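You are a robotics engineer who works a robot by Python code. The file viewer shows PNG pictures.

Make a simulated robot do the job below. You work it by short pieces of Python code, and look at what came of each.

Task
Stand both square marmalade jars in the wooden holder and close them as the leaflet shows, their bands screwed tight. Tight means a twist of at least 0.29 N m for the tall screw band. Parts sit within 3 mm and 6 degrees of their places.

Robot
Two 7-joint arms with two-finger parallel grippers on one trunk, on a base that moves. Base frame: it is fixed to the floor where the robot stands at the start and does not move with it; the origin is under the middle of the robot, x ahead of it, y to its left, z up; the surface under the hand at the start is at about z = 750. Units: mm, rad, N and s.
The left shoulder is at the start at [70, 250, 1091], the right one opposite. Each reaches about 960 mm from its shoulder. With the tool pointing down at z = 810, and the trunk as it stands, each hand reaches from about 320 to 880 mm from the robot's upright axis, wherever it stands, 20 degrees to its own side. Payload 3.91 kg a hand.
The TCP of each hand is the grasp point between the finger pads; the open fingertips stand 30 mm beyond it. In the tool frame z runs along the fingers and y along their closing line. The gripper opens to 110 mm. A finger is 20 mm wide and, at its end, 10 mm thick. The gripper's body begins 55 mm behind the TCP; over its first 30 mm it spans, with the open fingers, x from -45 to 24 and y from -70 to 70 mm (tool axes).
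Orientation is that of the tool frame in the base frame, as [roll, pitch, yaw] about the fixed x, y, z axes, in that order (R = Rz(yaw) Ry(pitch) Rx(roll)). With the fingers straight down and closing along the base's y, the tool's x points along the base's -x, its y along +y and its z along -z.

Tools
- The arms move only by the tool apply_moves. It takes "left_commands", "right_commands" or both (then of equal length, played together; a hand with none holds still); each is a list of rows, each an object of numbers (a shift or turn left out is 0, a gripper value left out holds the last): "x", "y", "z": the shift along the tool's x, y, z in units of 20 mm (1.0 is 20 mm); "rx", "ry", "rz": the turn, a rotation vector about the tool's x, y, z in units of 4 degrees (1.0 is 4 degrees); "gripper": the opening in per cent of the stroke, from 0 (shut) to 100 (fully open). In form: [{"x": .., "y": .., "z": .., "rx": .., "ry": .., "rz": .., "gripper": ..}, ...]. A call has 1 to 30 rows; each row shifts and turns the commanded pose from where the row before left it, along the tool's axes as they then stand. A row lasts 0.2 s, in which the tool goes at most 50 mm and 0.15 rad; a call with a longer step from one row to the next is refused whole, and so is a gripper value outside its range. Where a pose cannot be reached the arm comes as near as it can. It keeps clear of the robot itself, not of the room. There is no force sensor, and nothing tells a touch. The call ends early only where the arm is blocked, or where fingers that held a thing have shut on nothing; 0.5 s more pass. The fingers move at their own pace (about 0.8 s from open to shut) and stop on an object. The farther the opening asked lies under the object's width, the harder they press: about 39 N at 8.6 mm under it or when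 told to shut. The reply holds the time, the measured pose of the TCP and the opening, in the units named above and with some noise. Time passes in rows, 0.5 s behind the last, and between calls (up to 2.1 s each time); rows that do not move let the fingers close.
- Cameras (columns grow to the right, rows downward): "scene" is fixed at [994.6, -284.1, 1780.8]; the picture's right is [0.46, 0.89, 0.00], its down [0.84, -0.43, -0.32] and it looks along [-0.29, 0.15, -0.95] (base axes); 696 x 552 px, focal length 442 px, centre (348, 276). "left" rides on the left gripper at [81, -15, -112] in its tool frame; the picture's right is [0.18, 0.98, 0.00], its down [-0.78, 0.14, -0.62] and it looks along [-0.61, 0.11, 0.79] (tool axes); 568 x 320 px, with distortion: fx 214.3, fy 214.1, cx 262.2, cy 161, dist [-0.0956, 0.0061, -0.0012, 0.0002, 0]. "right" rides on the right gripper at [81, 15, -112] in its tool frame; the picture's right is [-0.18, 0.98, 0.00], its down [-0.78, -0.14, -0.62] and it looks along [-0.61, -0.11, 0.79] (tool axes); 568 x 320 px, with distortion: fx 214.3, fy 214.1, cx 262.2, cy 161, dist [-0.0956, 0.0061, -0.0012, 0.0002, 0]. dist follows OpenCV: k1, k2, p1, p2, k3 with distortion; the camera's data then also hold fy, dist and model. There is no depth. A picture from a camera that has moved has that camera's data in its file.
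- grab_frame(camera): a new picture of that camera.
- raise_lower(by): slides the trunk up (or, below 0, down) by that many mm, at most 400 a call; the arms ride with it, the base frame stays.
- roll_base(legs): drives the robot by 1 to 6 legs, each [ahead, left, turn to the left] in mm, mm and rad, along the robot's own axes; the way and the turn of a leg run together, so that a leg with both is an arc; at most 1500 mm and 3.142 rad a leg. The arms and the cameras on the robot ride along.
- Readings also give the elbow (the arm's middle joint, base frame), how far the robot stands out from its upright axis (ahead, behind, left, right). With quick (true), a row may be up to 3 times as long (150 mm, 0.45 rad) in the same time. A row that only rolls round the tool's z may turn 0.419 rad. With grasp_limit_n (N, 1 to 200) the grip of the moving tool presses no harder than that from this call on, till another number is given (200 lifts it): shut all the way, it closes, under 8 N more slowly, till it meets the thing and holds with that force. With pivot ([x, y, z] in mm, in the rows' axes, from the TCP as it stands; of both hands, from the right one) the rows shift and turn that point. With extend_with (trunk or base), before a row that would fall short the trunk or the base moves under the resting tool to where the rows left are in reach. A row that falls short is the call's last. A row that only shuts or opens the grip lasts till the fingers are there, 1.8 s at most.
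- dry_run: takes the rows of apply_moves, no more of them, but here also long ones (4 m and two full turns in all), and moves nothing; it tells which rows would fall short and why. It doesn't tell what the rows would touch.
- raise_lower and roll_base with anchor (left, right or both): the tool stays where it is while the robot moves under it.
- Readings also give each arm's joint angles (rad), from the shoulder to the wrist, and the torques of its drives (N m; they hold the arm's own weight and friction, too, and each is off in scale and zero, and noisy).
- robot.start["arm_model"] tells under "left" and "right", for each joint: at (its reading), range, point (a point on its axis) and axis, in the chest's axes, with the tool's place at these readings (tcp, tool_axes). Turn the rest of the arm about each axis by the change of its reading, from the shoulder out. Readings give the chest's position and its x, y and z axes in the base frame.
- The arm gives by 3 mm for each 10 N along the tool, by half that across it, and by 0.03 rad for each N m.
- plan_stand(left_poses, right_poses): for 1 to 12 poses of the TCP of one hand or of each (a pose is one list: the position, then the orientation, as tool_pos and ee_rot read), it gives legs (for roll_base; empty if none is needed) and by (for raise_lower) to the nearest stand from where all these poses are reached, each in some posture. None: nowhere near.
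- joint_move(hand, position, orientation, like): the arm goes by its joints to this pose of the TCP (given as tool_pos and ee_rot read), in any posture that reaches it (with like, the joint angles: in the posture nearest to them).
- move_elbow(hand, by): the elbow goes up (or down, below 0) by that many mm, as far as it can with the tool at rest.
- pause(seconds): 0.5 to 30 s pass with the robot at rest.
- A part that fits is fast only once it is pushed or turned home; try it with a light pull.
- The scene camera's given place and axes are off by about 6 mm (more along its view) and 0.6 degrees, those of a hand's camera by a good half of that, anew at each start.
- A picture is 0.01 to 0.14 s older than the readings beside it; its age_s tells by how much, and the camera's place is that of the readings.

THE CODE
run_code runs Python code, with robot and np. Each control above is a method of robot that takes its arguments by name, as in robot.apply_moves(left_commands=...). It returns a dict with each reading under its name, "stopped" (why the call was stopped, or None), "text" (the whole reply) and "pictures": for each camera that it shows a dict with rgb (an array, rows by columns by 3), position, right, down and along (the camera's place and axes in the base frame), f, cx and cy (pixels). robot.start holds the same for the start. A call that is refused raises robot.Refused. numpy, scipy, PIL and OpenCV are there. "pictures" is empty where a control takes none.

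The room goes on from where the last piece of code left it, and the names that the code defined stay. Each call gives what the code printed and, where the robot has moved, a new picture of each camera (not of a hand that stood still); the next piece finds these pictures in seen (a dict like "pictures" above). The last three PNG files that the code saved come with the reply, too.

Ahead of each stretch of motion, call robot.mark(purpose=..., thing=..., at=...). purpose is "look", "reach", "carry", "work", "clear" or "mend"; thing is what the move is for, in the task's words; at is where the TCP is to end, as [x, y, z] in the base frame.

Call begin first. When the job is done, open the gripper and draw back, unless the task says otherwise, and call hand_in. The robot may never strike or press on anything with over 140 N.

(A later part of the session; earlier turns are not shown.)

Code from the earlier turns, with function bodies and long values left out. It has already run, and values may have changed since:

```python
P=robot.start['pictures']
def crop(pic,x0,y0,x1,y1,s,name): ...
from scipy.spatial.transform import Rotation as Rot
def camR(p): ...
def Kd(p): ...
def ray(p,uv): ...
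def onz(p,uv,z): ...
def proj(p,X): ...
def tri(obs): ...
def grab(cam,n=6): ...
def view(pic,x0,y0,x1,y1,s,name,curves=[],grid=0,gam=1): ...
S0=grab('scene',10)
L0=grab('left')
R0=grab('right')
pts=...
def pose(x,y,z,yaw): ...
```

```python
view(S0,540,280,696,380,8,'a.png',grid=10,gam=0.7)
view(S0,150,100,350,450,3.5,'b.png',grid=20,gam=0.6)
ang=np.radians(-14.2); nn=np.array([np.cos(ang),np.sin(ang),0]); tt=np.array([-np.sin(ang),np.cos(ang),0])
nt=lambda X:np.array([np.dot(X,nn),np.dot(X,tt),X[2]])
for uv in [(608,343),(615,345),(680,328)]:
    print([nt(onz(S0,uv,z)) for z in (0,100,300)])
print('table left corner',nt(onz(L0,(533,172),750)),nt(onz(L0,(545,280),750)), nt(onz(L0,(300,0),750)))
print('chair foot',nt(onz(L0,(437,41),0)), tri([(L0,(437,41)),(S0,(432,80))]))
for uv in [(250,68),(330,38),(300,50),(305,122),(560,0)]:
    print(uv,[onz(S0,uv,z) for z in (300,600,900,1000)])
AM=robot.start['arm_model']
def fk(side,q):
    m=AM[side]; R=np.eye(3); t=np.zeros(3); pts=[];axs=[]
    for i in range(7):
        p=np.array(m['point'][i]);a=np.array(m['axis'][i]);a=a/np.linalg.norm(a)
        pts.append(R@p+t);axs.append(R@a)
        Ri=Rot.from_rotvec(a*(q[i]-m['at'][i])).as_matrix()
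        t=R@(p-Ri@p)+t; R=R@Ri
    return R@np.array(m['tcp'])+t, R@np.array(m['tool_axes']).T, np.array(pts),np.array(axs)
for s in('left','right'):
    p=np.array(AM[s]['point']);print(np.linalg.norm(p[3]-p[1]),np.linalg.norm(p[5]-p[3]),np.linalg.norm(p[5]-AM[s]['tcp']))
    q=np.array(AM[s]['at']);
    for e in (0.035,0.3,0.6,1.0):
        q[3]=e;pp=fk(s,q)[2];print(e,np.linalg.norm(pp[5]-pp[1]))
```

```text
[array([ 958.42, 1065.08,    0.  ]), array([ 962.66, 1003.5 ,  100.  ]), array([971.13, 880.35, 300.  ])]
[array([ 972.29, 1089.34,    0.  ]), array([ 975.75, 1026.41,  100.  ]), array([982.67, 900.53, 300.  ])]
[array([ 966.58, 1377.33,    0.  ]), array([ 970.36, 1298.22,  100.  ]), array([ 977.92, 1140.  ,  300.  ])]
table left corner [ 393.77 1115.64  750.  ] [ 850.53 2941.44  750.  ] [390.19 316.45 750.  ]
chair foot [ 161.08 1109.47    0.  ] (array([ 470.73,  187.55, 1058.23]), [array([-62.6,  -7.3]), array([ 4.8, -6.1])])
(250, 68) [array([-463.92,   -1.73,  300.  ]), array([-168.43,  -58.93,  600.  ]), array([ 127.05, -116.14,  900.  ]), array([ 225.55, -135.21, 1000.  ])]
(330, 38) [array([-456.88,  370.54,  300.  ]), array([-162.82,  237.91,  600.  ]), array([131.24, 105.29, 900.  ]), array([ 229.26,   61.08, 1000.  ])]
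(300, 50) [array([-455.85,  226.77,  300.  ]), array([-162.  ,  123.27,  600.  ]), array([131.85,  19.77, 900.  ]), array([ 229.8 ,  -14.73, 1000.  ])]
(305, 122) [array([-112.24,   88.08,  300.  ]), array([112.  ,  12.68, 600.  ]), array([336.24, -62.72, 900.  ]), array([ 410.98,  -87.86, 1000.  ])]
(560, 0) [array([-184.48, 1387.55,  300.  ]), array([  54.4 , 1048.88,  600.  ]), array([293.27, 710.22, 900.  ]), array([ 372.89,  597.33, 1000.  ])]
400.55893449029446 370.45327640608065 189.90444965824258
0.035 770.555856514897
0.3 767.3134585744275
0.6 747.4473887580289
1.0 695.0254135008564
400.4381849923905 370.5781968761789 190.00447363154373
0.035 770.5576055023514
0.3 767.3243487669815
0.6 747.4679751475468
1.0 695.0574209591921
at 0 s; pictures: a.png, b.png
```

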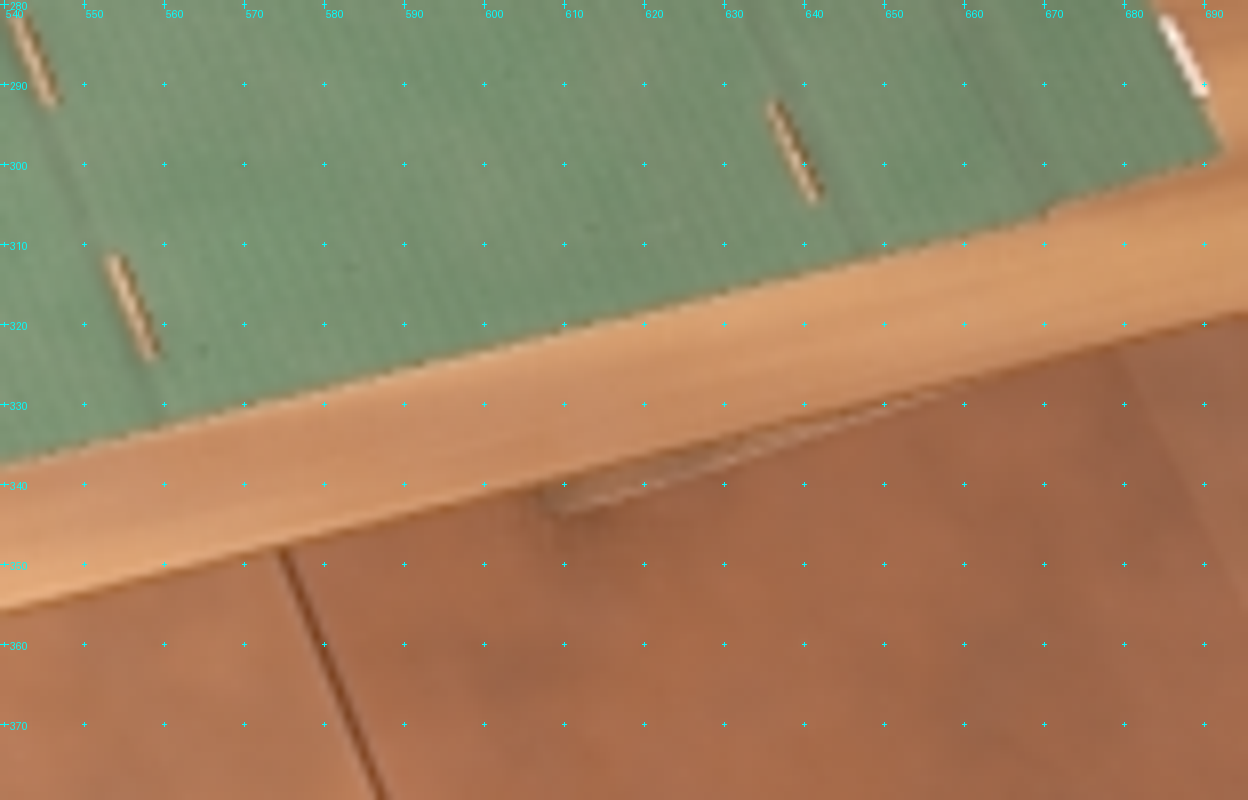

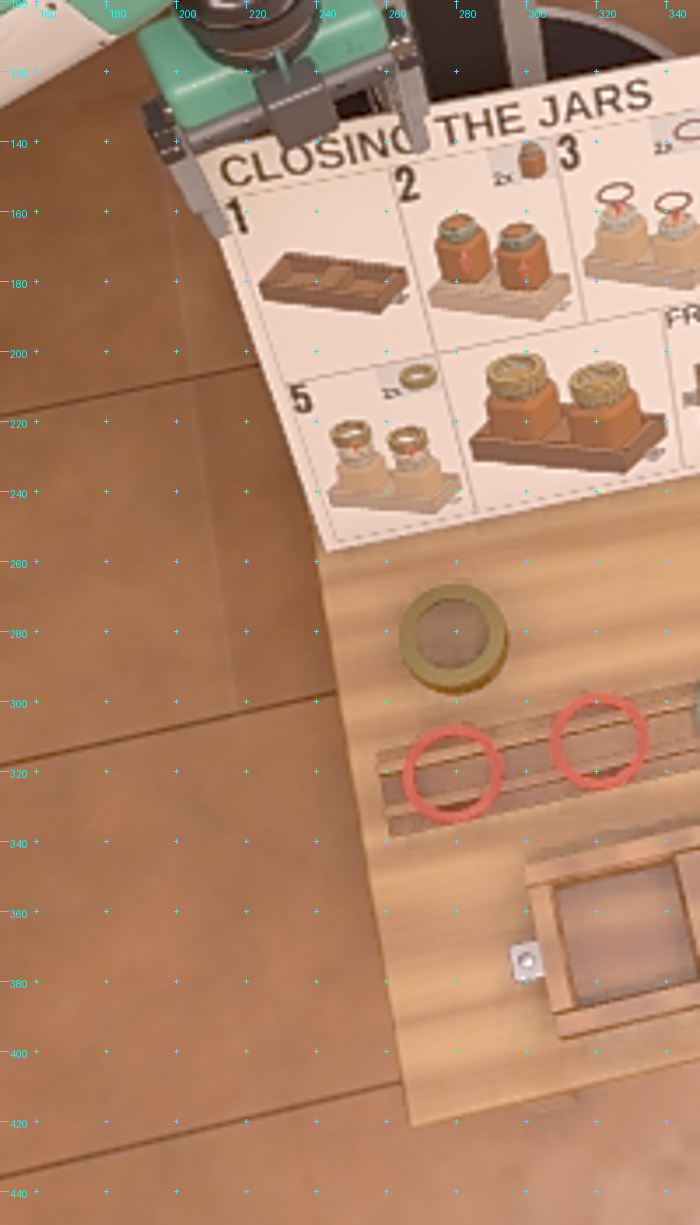

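```python
for uv,z in [((432,80),0),((365,0),450),((385,35),450),((420,60),450),((305,413),0)]: print(uv,nt(onz(S0,uv,z)))
robot.mark(purpose='reach',thing='marmalade jar',at=[552,172,1007])
ST=robot.raise_lower(by=200,anchor='both'); print(ST['text'])
```

```text
(432, 80) [-471.86  744.43    0.  ]
(365, 0) [-537.21  398.19  450.  ]
(385, 35) [-341.98  431.26  450.  ]
(420, 60) [-192.64  530.55  450.  ]
(305, 413) [ 950.9  -182.22    0.  ]
time_s: 3.4
left_tool_pos: [552.3, 172.6, 1006.7]
left_ee_rot: [3.139, -0.003, -3.14]
left_gripper_width: 110.3
left_joint angles: [1.103, 0.686, -1.208, 1.864, 1.241, -1.719, 1.087]
left_joint torques: [21.06, 2.7, 9.96, 3.81, 0.1, -0.13, 0.02]
left_elbow: [359.2, 489.2, 1150.8]
right_tool_pos: [443.5, -235.6, 1065.5]
right_ee_rot: [-3.14, -0.002, -3.14]
right_gripper_width: 109.8
right_joint angles: [1.192, 0.981, -1.23, 2.248, -1.723, 1.716, -1.923]
right_joint torques: [16.88, 3.65, 8.09, 1.59, 0.13, 0.04, 0.02]
right_elbow: [295.5, -572.5, 1204.1]
trunk travel left (down, up): [-726.0, 214.0]
robot x, y, heading: [2.2, -2.3, -0.003]
stands out: [604.0, 290.0, 568.0, 648.0]
chest position: [3.9, -0.4, 1289.0]
chest axes: [[1.0, 0.0, -0.0035], [0.0, 1.0, 0.0003], [0.0035, -0.0003, 1.0]]
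at 3 s; pictures: scene
```

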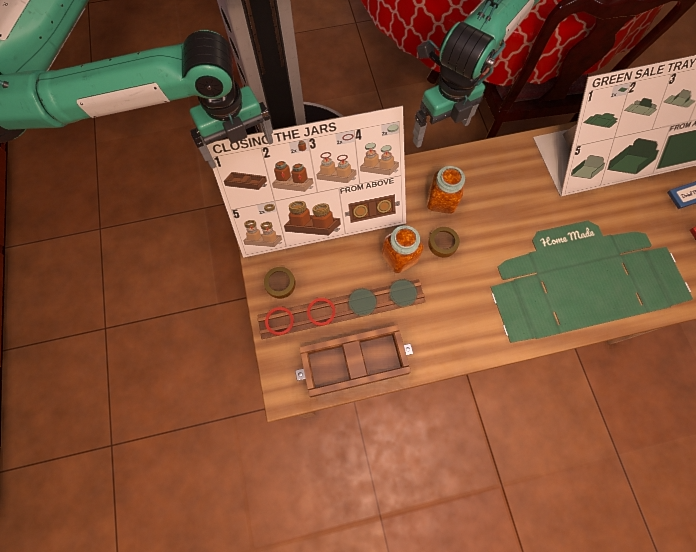

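```python
from scipy.spatial.transform import Slerp
def Rtool(yaw): return Rot.from_euler('xyz',[np.pi,0,np.pi+np.radians(yaw)])
def state(cam='scene',n=6):
    rs=[robot.grab_frame(camera=cam) for i in range(n)]
    return rs
r=robot.grab_frame(camera='left'); print(r['text']); print(r.keys())
def cur(side,r=None):
    r=r or ST
    return np.array(r[side+'_tool_pos'],float),Rot.from_euler('xyz',r[side+'_ee_rot'])
def plan(p0,R0_,wps,v=30,w=7.5,blend=25,nmin=2):
    """wps: list of (pos,Rot). smooth path; v mm/row, w deg/row peak"""
    Ps=[np.array(p0,float)]+[np.array(a,float) for a,b in wps]; Rs=[R0_]+[b if isinstance(b,Rot) else Rtool(b) for a,b in wps]
    d=[max(np.linalg.norm(Ps[i+1]-Ps[i])/v,np.degrees((Rs[i].inv()*Rs[i+1]).magnitude())/w,1e-3) for i in range(len(wps))]
    s=np.r_[0,np.cumsum(d)];T=s[-1]
    n=max(nmin,int(np.ceil(T+min(2,T))))
    prof=np.minimum(1,np.minimum(np.arange(n)+1,n-np.arange(n))/3.); u=np.cumsum(prof)/prof.sum()*T
    sl=Slerp(s,Rot.concatenate(Rs)); Ps=np.array(Ps); out=[]
    for x in u:
        x=min(x,T);h=min(blend/v,x,T-x); xs=np.linspace(x-h,x+h,9)
        out.append((np.array([np.interp(xs,s,Ps[:,k]).mean() for k in range(3)]),sl(x)))
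    return out
def torows(p,R,poses,grip=None):
    rows=[]
    for q,Q in poses:
        dl=R.inv().apply(q-p)/20; rv=np.degrees((R.inv()*Q).as_rotvec())/4
        rows.append(dict(x=float(dl[0]),y=float(dl[1]),z=float(dl[2]),rx=float(rv[0]),ry=float(rv[1]),rz=float(rv[2]))); p,R=q,Q
    if grip is not None: rows[0]['gripper']=float(np.clip(grip/1.1,0,100))
    return rows
def yawof(R):
    y=R.apply([0,1,0]); return np.degrees(np.arctan2(-y[0],y[1]))
def show(side,r=None):
    r=r or ST;p,R=cur(side,r)
    print(side,'t',r['time_s'],'stop',r['stopped'],'pos',p,'yaw %.1f'%yawof(R),'tilt',np.degrees(R.apply([0,0,1])[:2]),'w',r[side+'_gripper_width'],'elbow nt',nt(r[side+'_elbow']).round(0),'\n   q',r[side+'_joint angles'],'tau',r[side+'_joint torques'],'chest z',r['chest position'][2])
def do(side,rows,**kw):
    global ST
    ST=robot.apply_moves(**{side+'_commands':rows},**kw); show(side); return ST
def rowsfor(side,wps,grip=None,**kw):
    p,R=cur(side); return torows(p,R,plan(p,R,wps,**kw),grip)
def go(side,wps,grip=None,**kw):
    return do(side,rowsfor(side,wps,grip,**kw))
robot.mark(purpose='reach',thing='marmalade jar',at=[606,194,915])
go('left',[([606,194,915],-35.5)])
L1=grab('left'); view(L1,130,20,400,220,4.5,'a.png',grid=20)
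```

```text
taken
dict_keys(['stopped', 'text', 'taken', 'pictures'])
left t 5.9 stop None pos [604.  195.2 917.6] yaw -35.5 tilt [-0.18 -0.05] w 110.3 elbow nt [ 235.  551. 1136.] 
   q [1.07, 0.651, -1.325, 1.607, 1.176, -1.513, 0.298] tau [21.88, 1.95, 9.78, 3.63, -0.09, -0.04, -0.06] chest z 1291.3
at 6 s; pictures: scene, left, a.png
```

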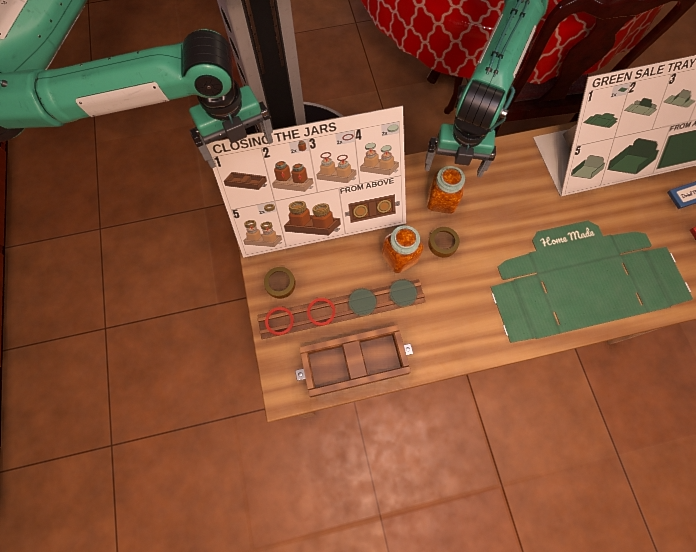

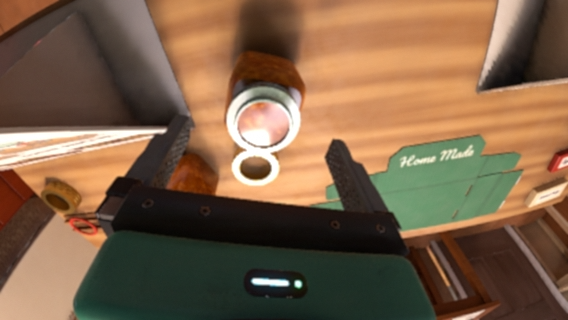

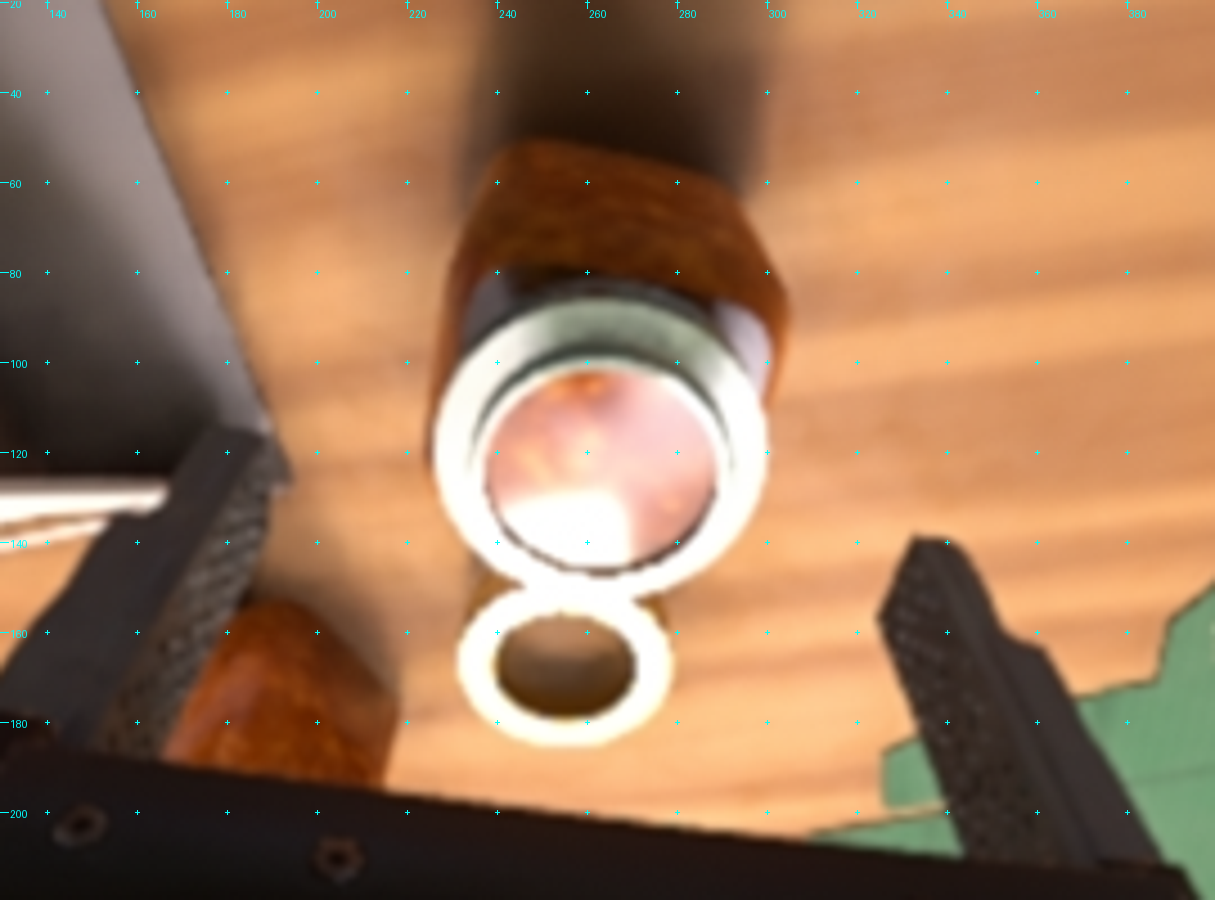

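```python
MOUNT={}
for s,pp in(('left',L0),('right',R0)):
    p,R=cur(s,robot.start); pc=robot.start['pictures'][s]
    MOUNT[s]=(R.inv().apply(pc['position']-p),R.inv().apply(camR(pc)))
    print(MOUNT[s][0],np.array2string(MOUNT[s][1],precision=4))
pc=ST['pictures']['left'];p,R=cur('left');print(R.inv().apply(pc['position']-p),np.array2string(R.inv().apply(camR(pc)),precision=4))
def toolof(pic,s):
    R=Rot.align_vectors(camR(pic),MOUNT[s][1])[0]
    return pic['position']-R.apply(MOUNT[s][0]),R
for i in range(5):
    p,R=toolof(robot.grab_frame(camera='left')['pictures']['left'],'left');print(p,yawof(R),np.degrees(R.apply([0,0,1])[:2]))
def fingers(pic,s,w):
    p,R=pic['tool'] if 'tool' in pic else toolof(pic,s); out=[]
    for sg in(-1,1):
        y=sg*w/2
        out.append(p+R.apply([[10,y,-40],[10,y,30],[-10,y,30],[-10,y,-40]]))
        out.append(p+R.apply([[10,y,30],[10,y+10*sg,30],[10,y+10*sg,0]]))
    return out
view(L1,130,100,220,200,11,'a.png',fingers(L1,'left',110.3),grid=10,gam=.6)
view(L1,310,120,400,220,11,'b.png',fingers(L1,'left',110.3),grid=10,gam=.6)
view(R0,120,90,410,220,5,'c.png',fingers(R0,'right',110),grid=10,gam=.6)
```

```text
[  81.93  -13.69 -110.74] [[ 0.1767  0.9843  0.0007]
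 [-0.7761  0.1399 -0.6149]
 [-0.6053  0.1081  0.7887]]
[  82.1    15.25 -110.16] [[-0.1803  0.9836 -0.0018]
 [-0.7749 -0.1432 -0.6156]
 [-0.6057 -0.1095  0.7881]]
Traceback (most recent call last):
  File "code9", line 6, in <module>
    pc=ST['pictures']['left'];p,R=cur('left');print(R.inv().apply(pc['position']-p),np.array2string(R.inv().apply(camR(pc)),precision=4))
       ~~~~~~~~~~~~~~^^^^^^^^
KeyError: 'left'
at 6 s; pictures: none, as the robot has not moved
```

```python
print(ST['pictures'].keys())
for s,sg in(('left',-1),('right',1)):
    M=np.array([[0.1785*-sg,0.9839,0],[-0.7760,-0.1408*sg,-0.6148],[-0.6049,-0.1097*sg,0.7887]])
    MOUNT[s]=(np.array([81.,15*sg,-112]),M)
def toolof(pic,s):
    R=Rot.align_vectors(camR(pic),MOUNT[s][1])[0]
    return pic['position']-R.apply(MOUNT[s][0]),R
for i in range(5):
    pc=robot.grab_frame(camera='left')['pictures']['left']
    p,R=toolof(pc,'left');print(pc['position'],p,yawof(R),np.degrees(R.apply([0,0,1])[:2]))
for pc,s in((L0,'left'),(L1,'left'),(R0,'right'),(P['left'],'left'),(P['right'],'right')):
    p,R=toolof(pc,s);print(s,pc['position'],p,yawof(R),np.degrees(R.apply([0,0,1])[:2]))
def fingers(pic,s,w):
    p,R=pic['tool'] if 'tool' in pic else toolof(pic,s); out=[]
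    for sg in(-1,1):
        y=sg*w/2
        out.append(p+R.apply([[10,y,-40],[10,y,30],[-10,y,30],[-10,y,-40]]))
        out.append(p+R.apply([[10,y,30],[10,y+10*sg,30],[10,y+10*sg,0]]))
    return out
view(L1,130,100,220,200,11,'a.png',fingers(L1,'left',110.3),grid=10,gam=.6)
view(L1,310,120,400,220,11,'b.png',fingers(L1,'left',110.3),grid=10,gam=.6)
view(R0,120,90,410,220,5,'c.png',fingers(R0,'right',110),grid=10,gam=.6)
```

```text
dict_keys([])
[ 530.   230.7 1029. ] [604.85 195.72 917.18] -35.420154314731725 [ 0.08 -0.13]
[ 530.   230.7 1029. ] [604.85 195.72 917.18] -35.420154314731725 [ 0.08 -0.13]
[ 530.   230.7 1029. ] [604.85 195.72 917.18] -35.420154314731725 [ 0.08 -0.13]
[ 530.   230.7 1029. ] [604.85 195.72 917.18] -35.420154314731725 [ 0.08 -0.13]
[ 530.   230.7 1029. ] [604.85 195.72 917.18] -35.420154314731725 [ 0.08 -0.13]
left [ 470.1  158.5 1118.1] [ 551.01  173.58 1006.05] -0.00923973569504698 [-0.05  0.05]
left [ 530.   230.7 1029. ] [604.85 195.72 917.18] -35.42015431473174 [ 0.08 -0.13]
right [ 360.4 -220.6 1176.4] [ 441.32 -235.61 1064.34] -0.012090940662541414 [-0.04  0.  ]
left [ 470.1  158.5 1118.1] [ 551.01  173.58 1006.05] -0.00923973569504698 [-0.05  0.05]
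right [ 360.4 -220.6 1176.4] [ 441.32 -235.61 1064.34] -0.012090940662555411 [-0.04  0.  ]
at 6 s; pictures: a.png, b.png, c.png
```

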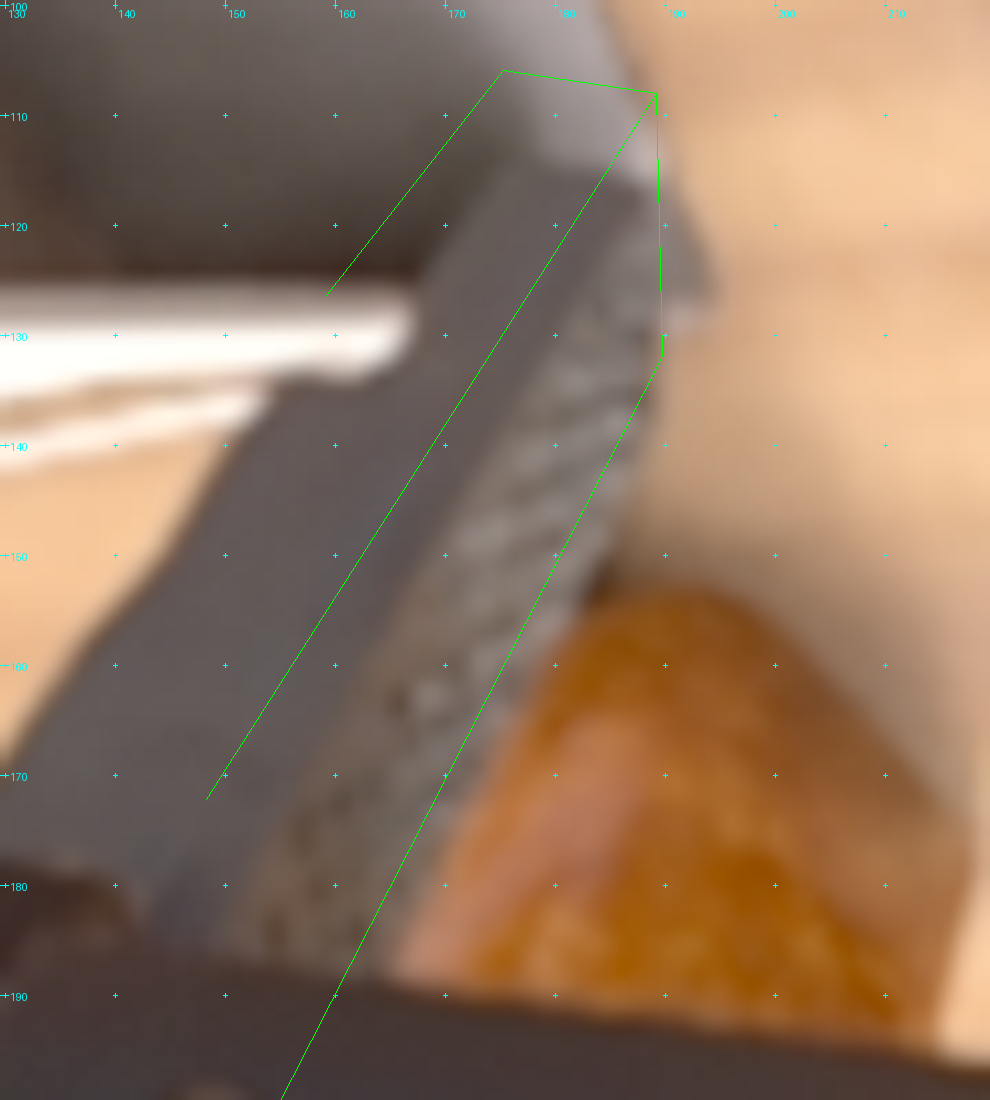

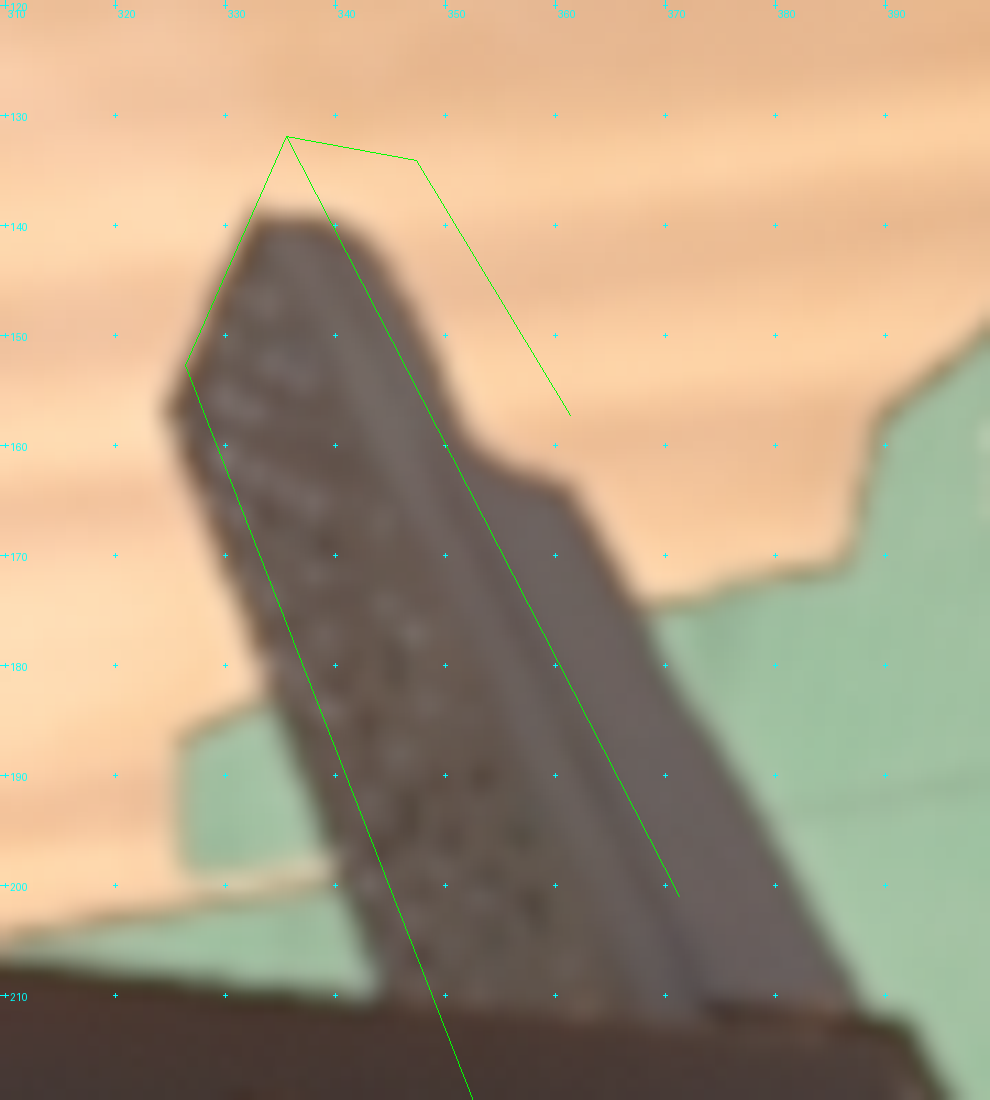

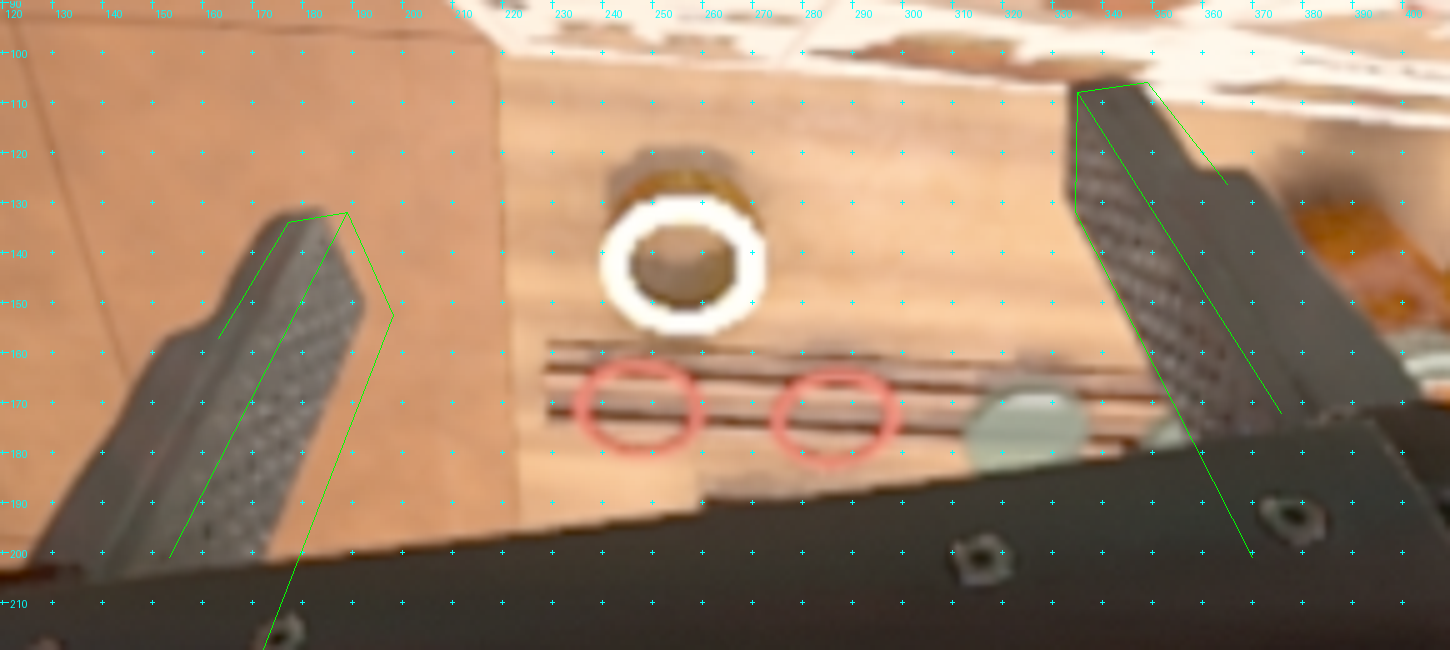

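```python
view(S0,480,160,696,350,6,'a.png',grid=10)
view(L1,300,60,568,240,5,'b.png',grid=10,gam=.7)
view(L0,120,100,410,240,5,'c.png',grid=10,gam=.6)
```

```text
at 6 s; pictures: a.png, b.png, c.png
```

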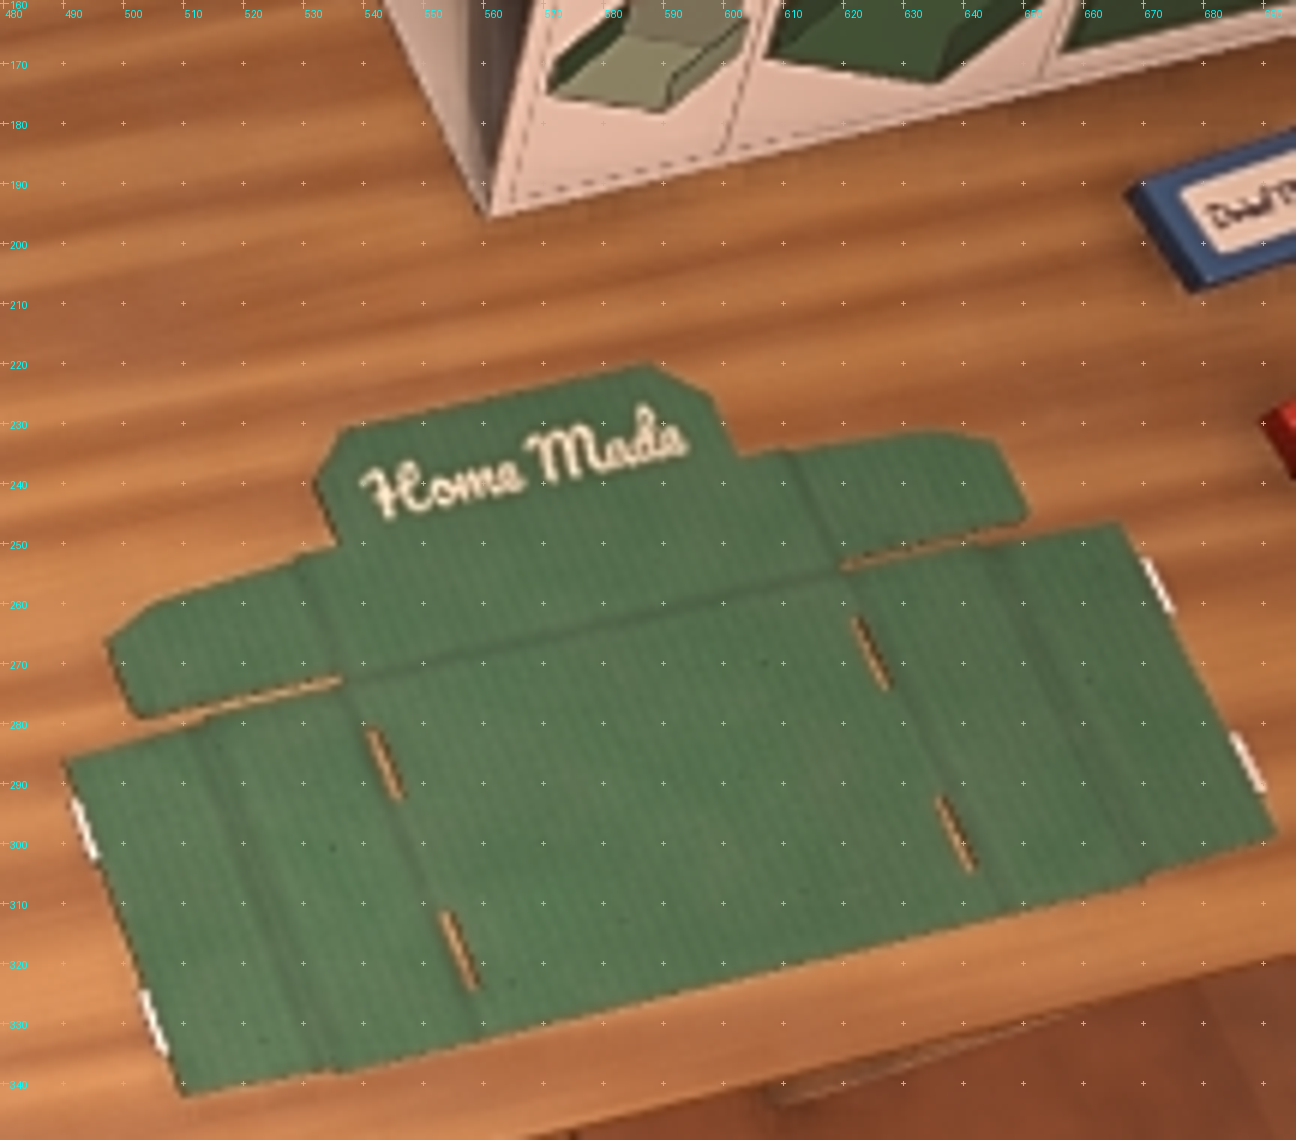

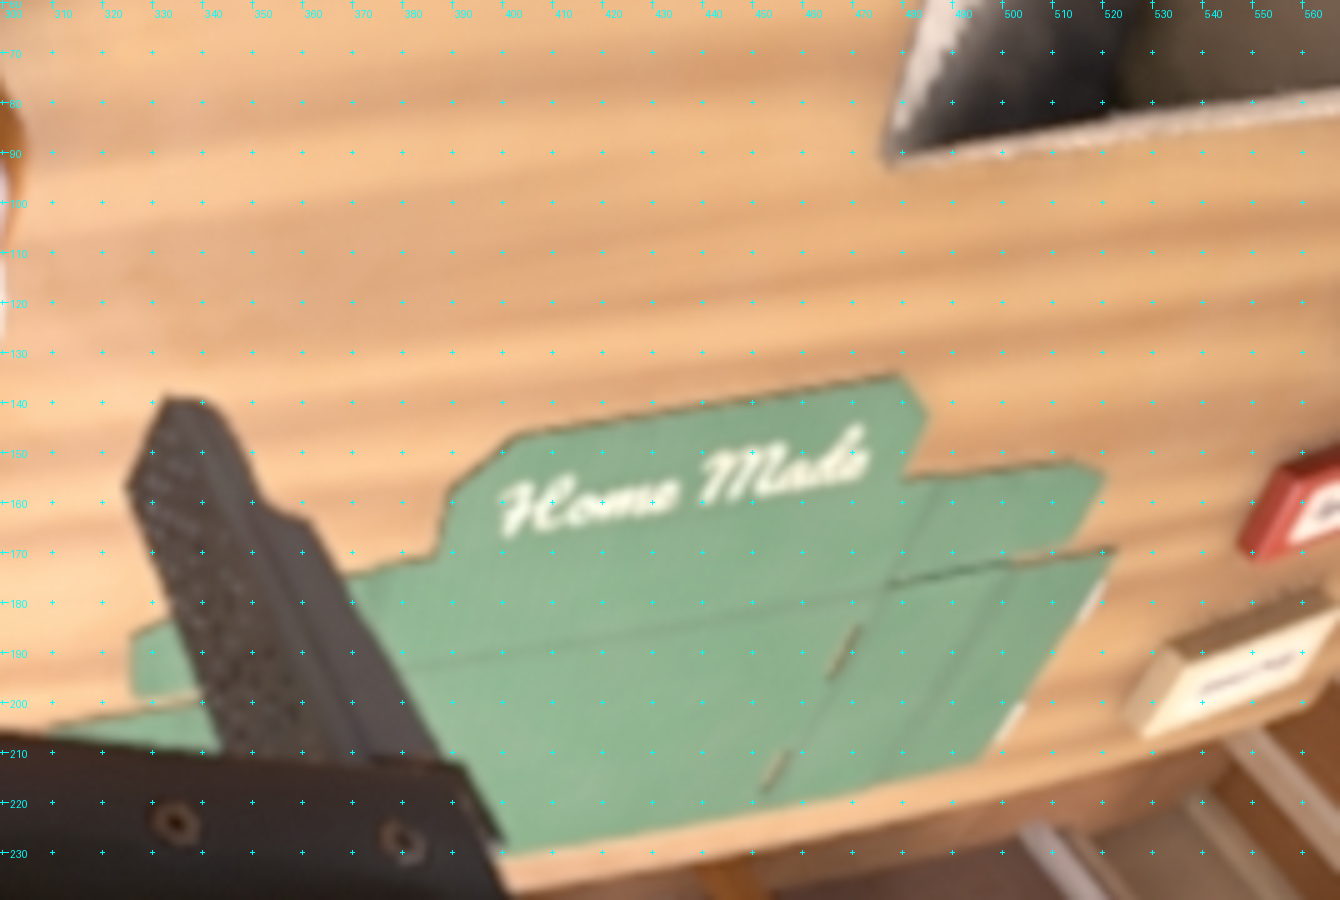

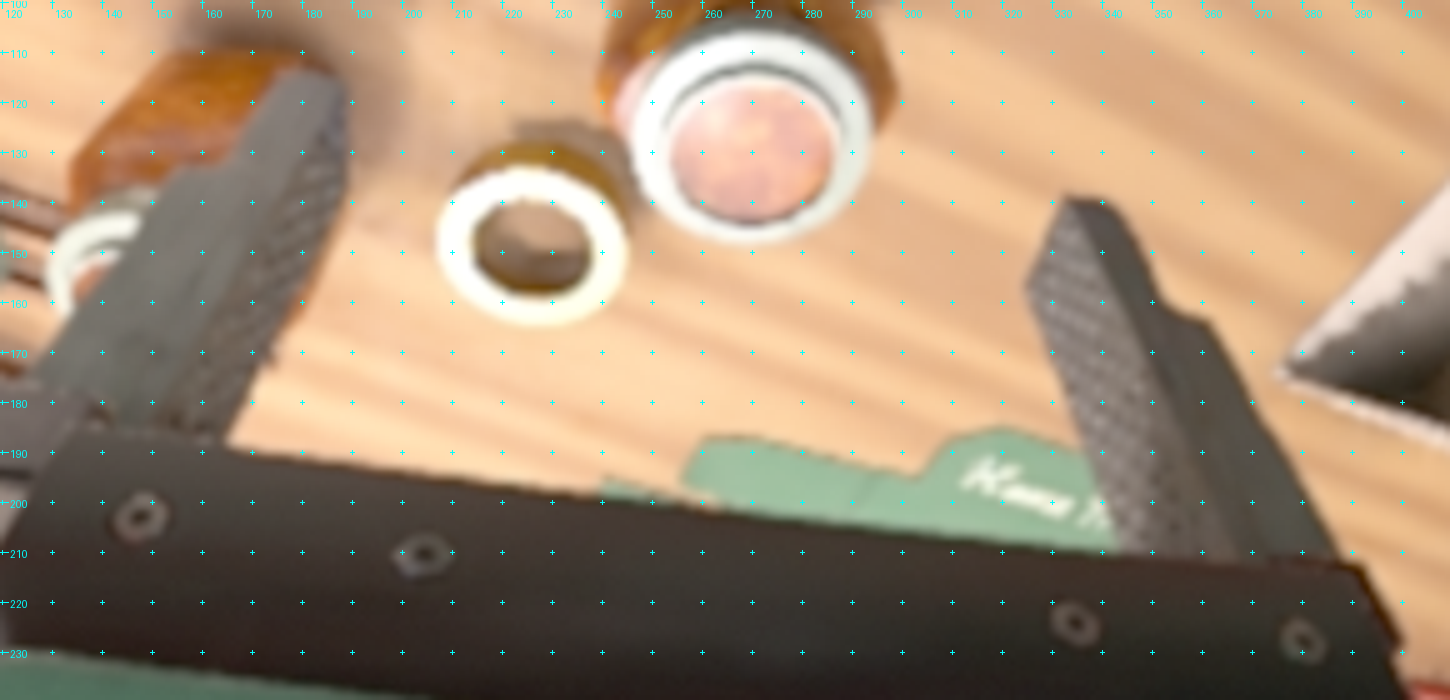

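```python
view(R0,115,120,205,230,10,'a.png',grid=10,gam=.6)
view(R0,305,95,415,210,10,'b.png',grid=10,gam=.6)
view(L1,210,40,315,195,8,'c.png',grid=10,gam=1)
```

```text
at 6 s; pictures: a.png, b.png, c.png
```

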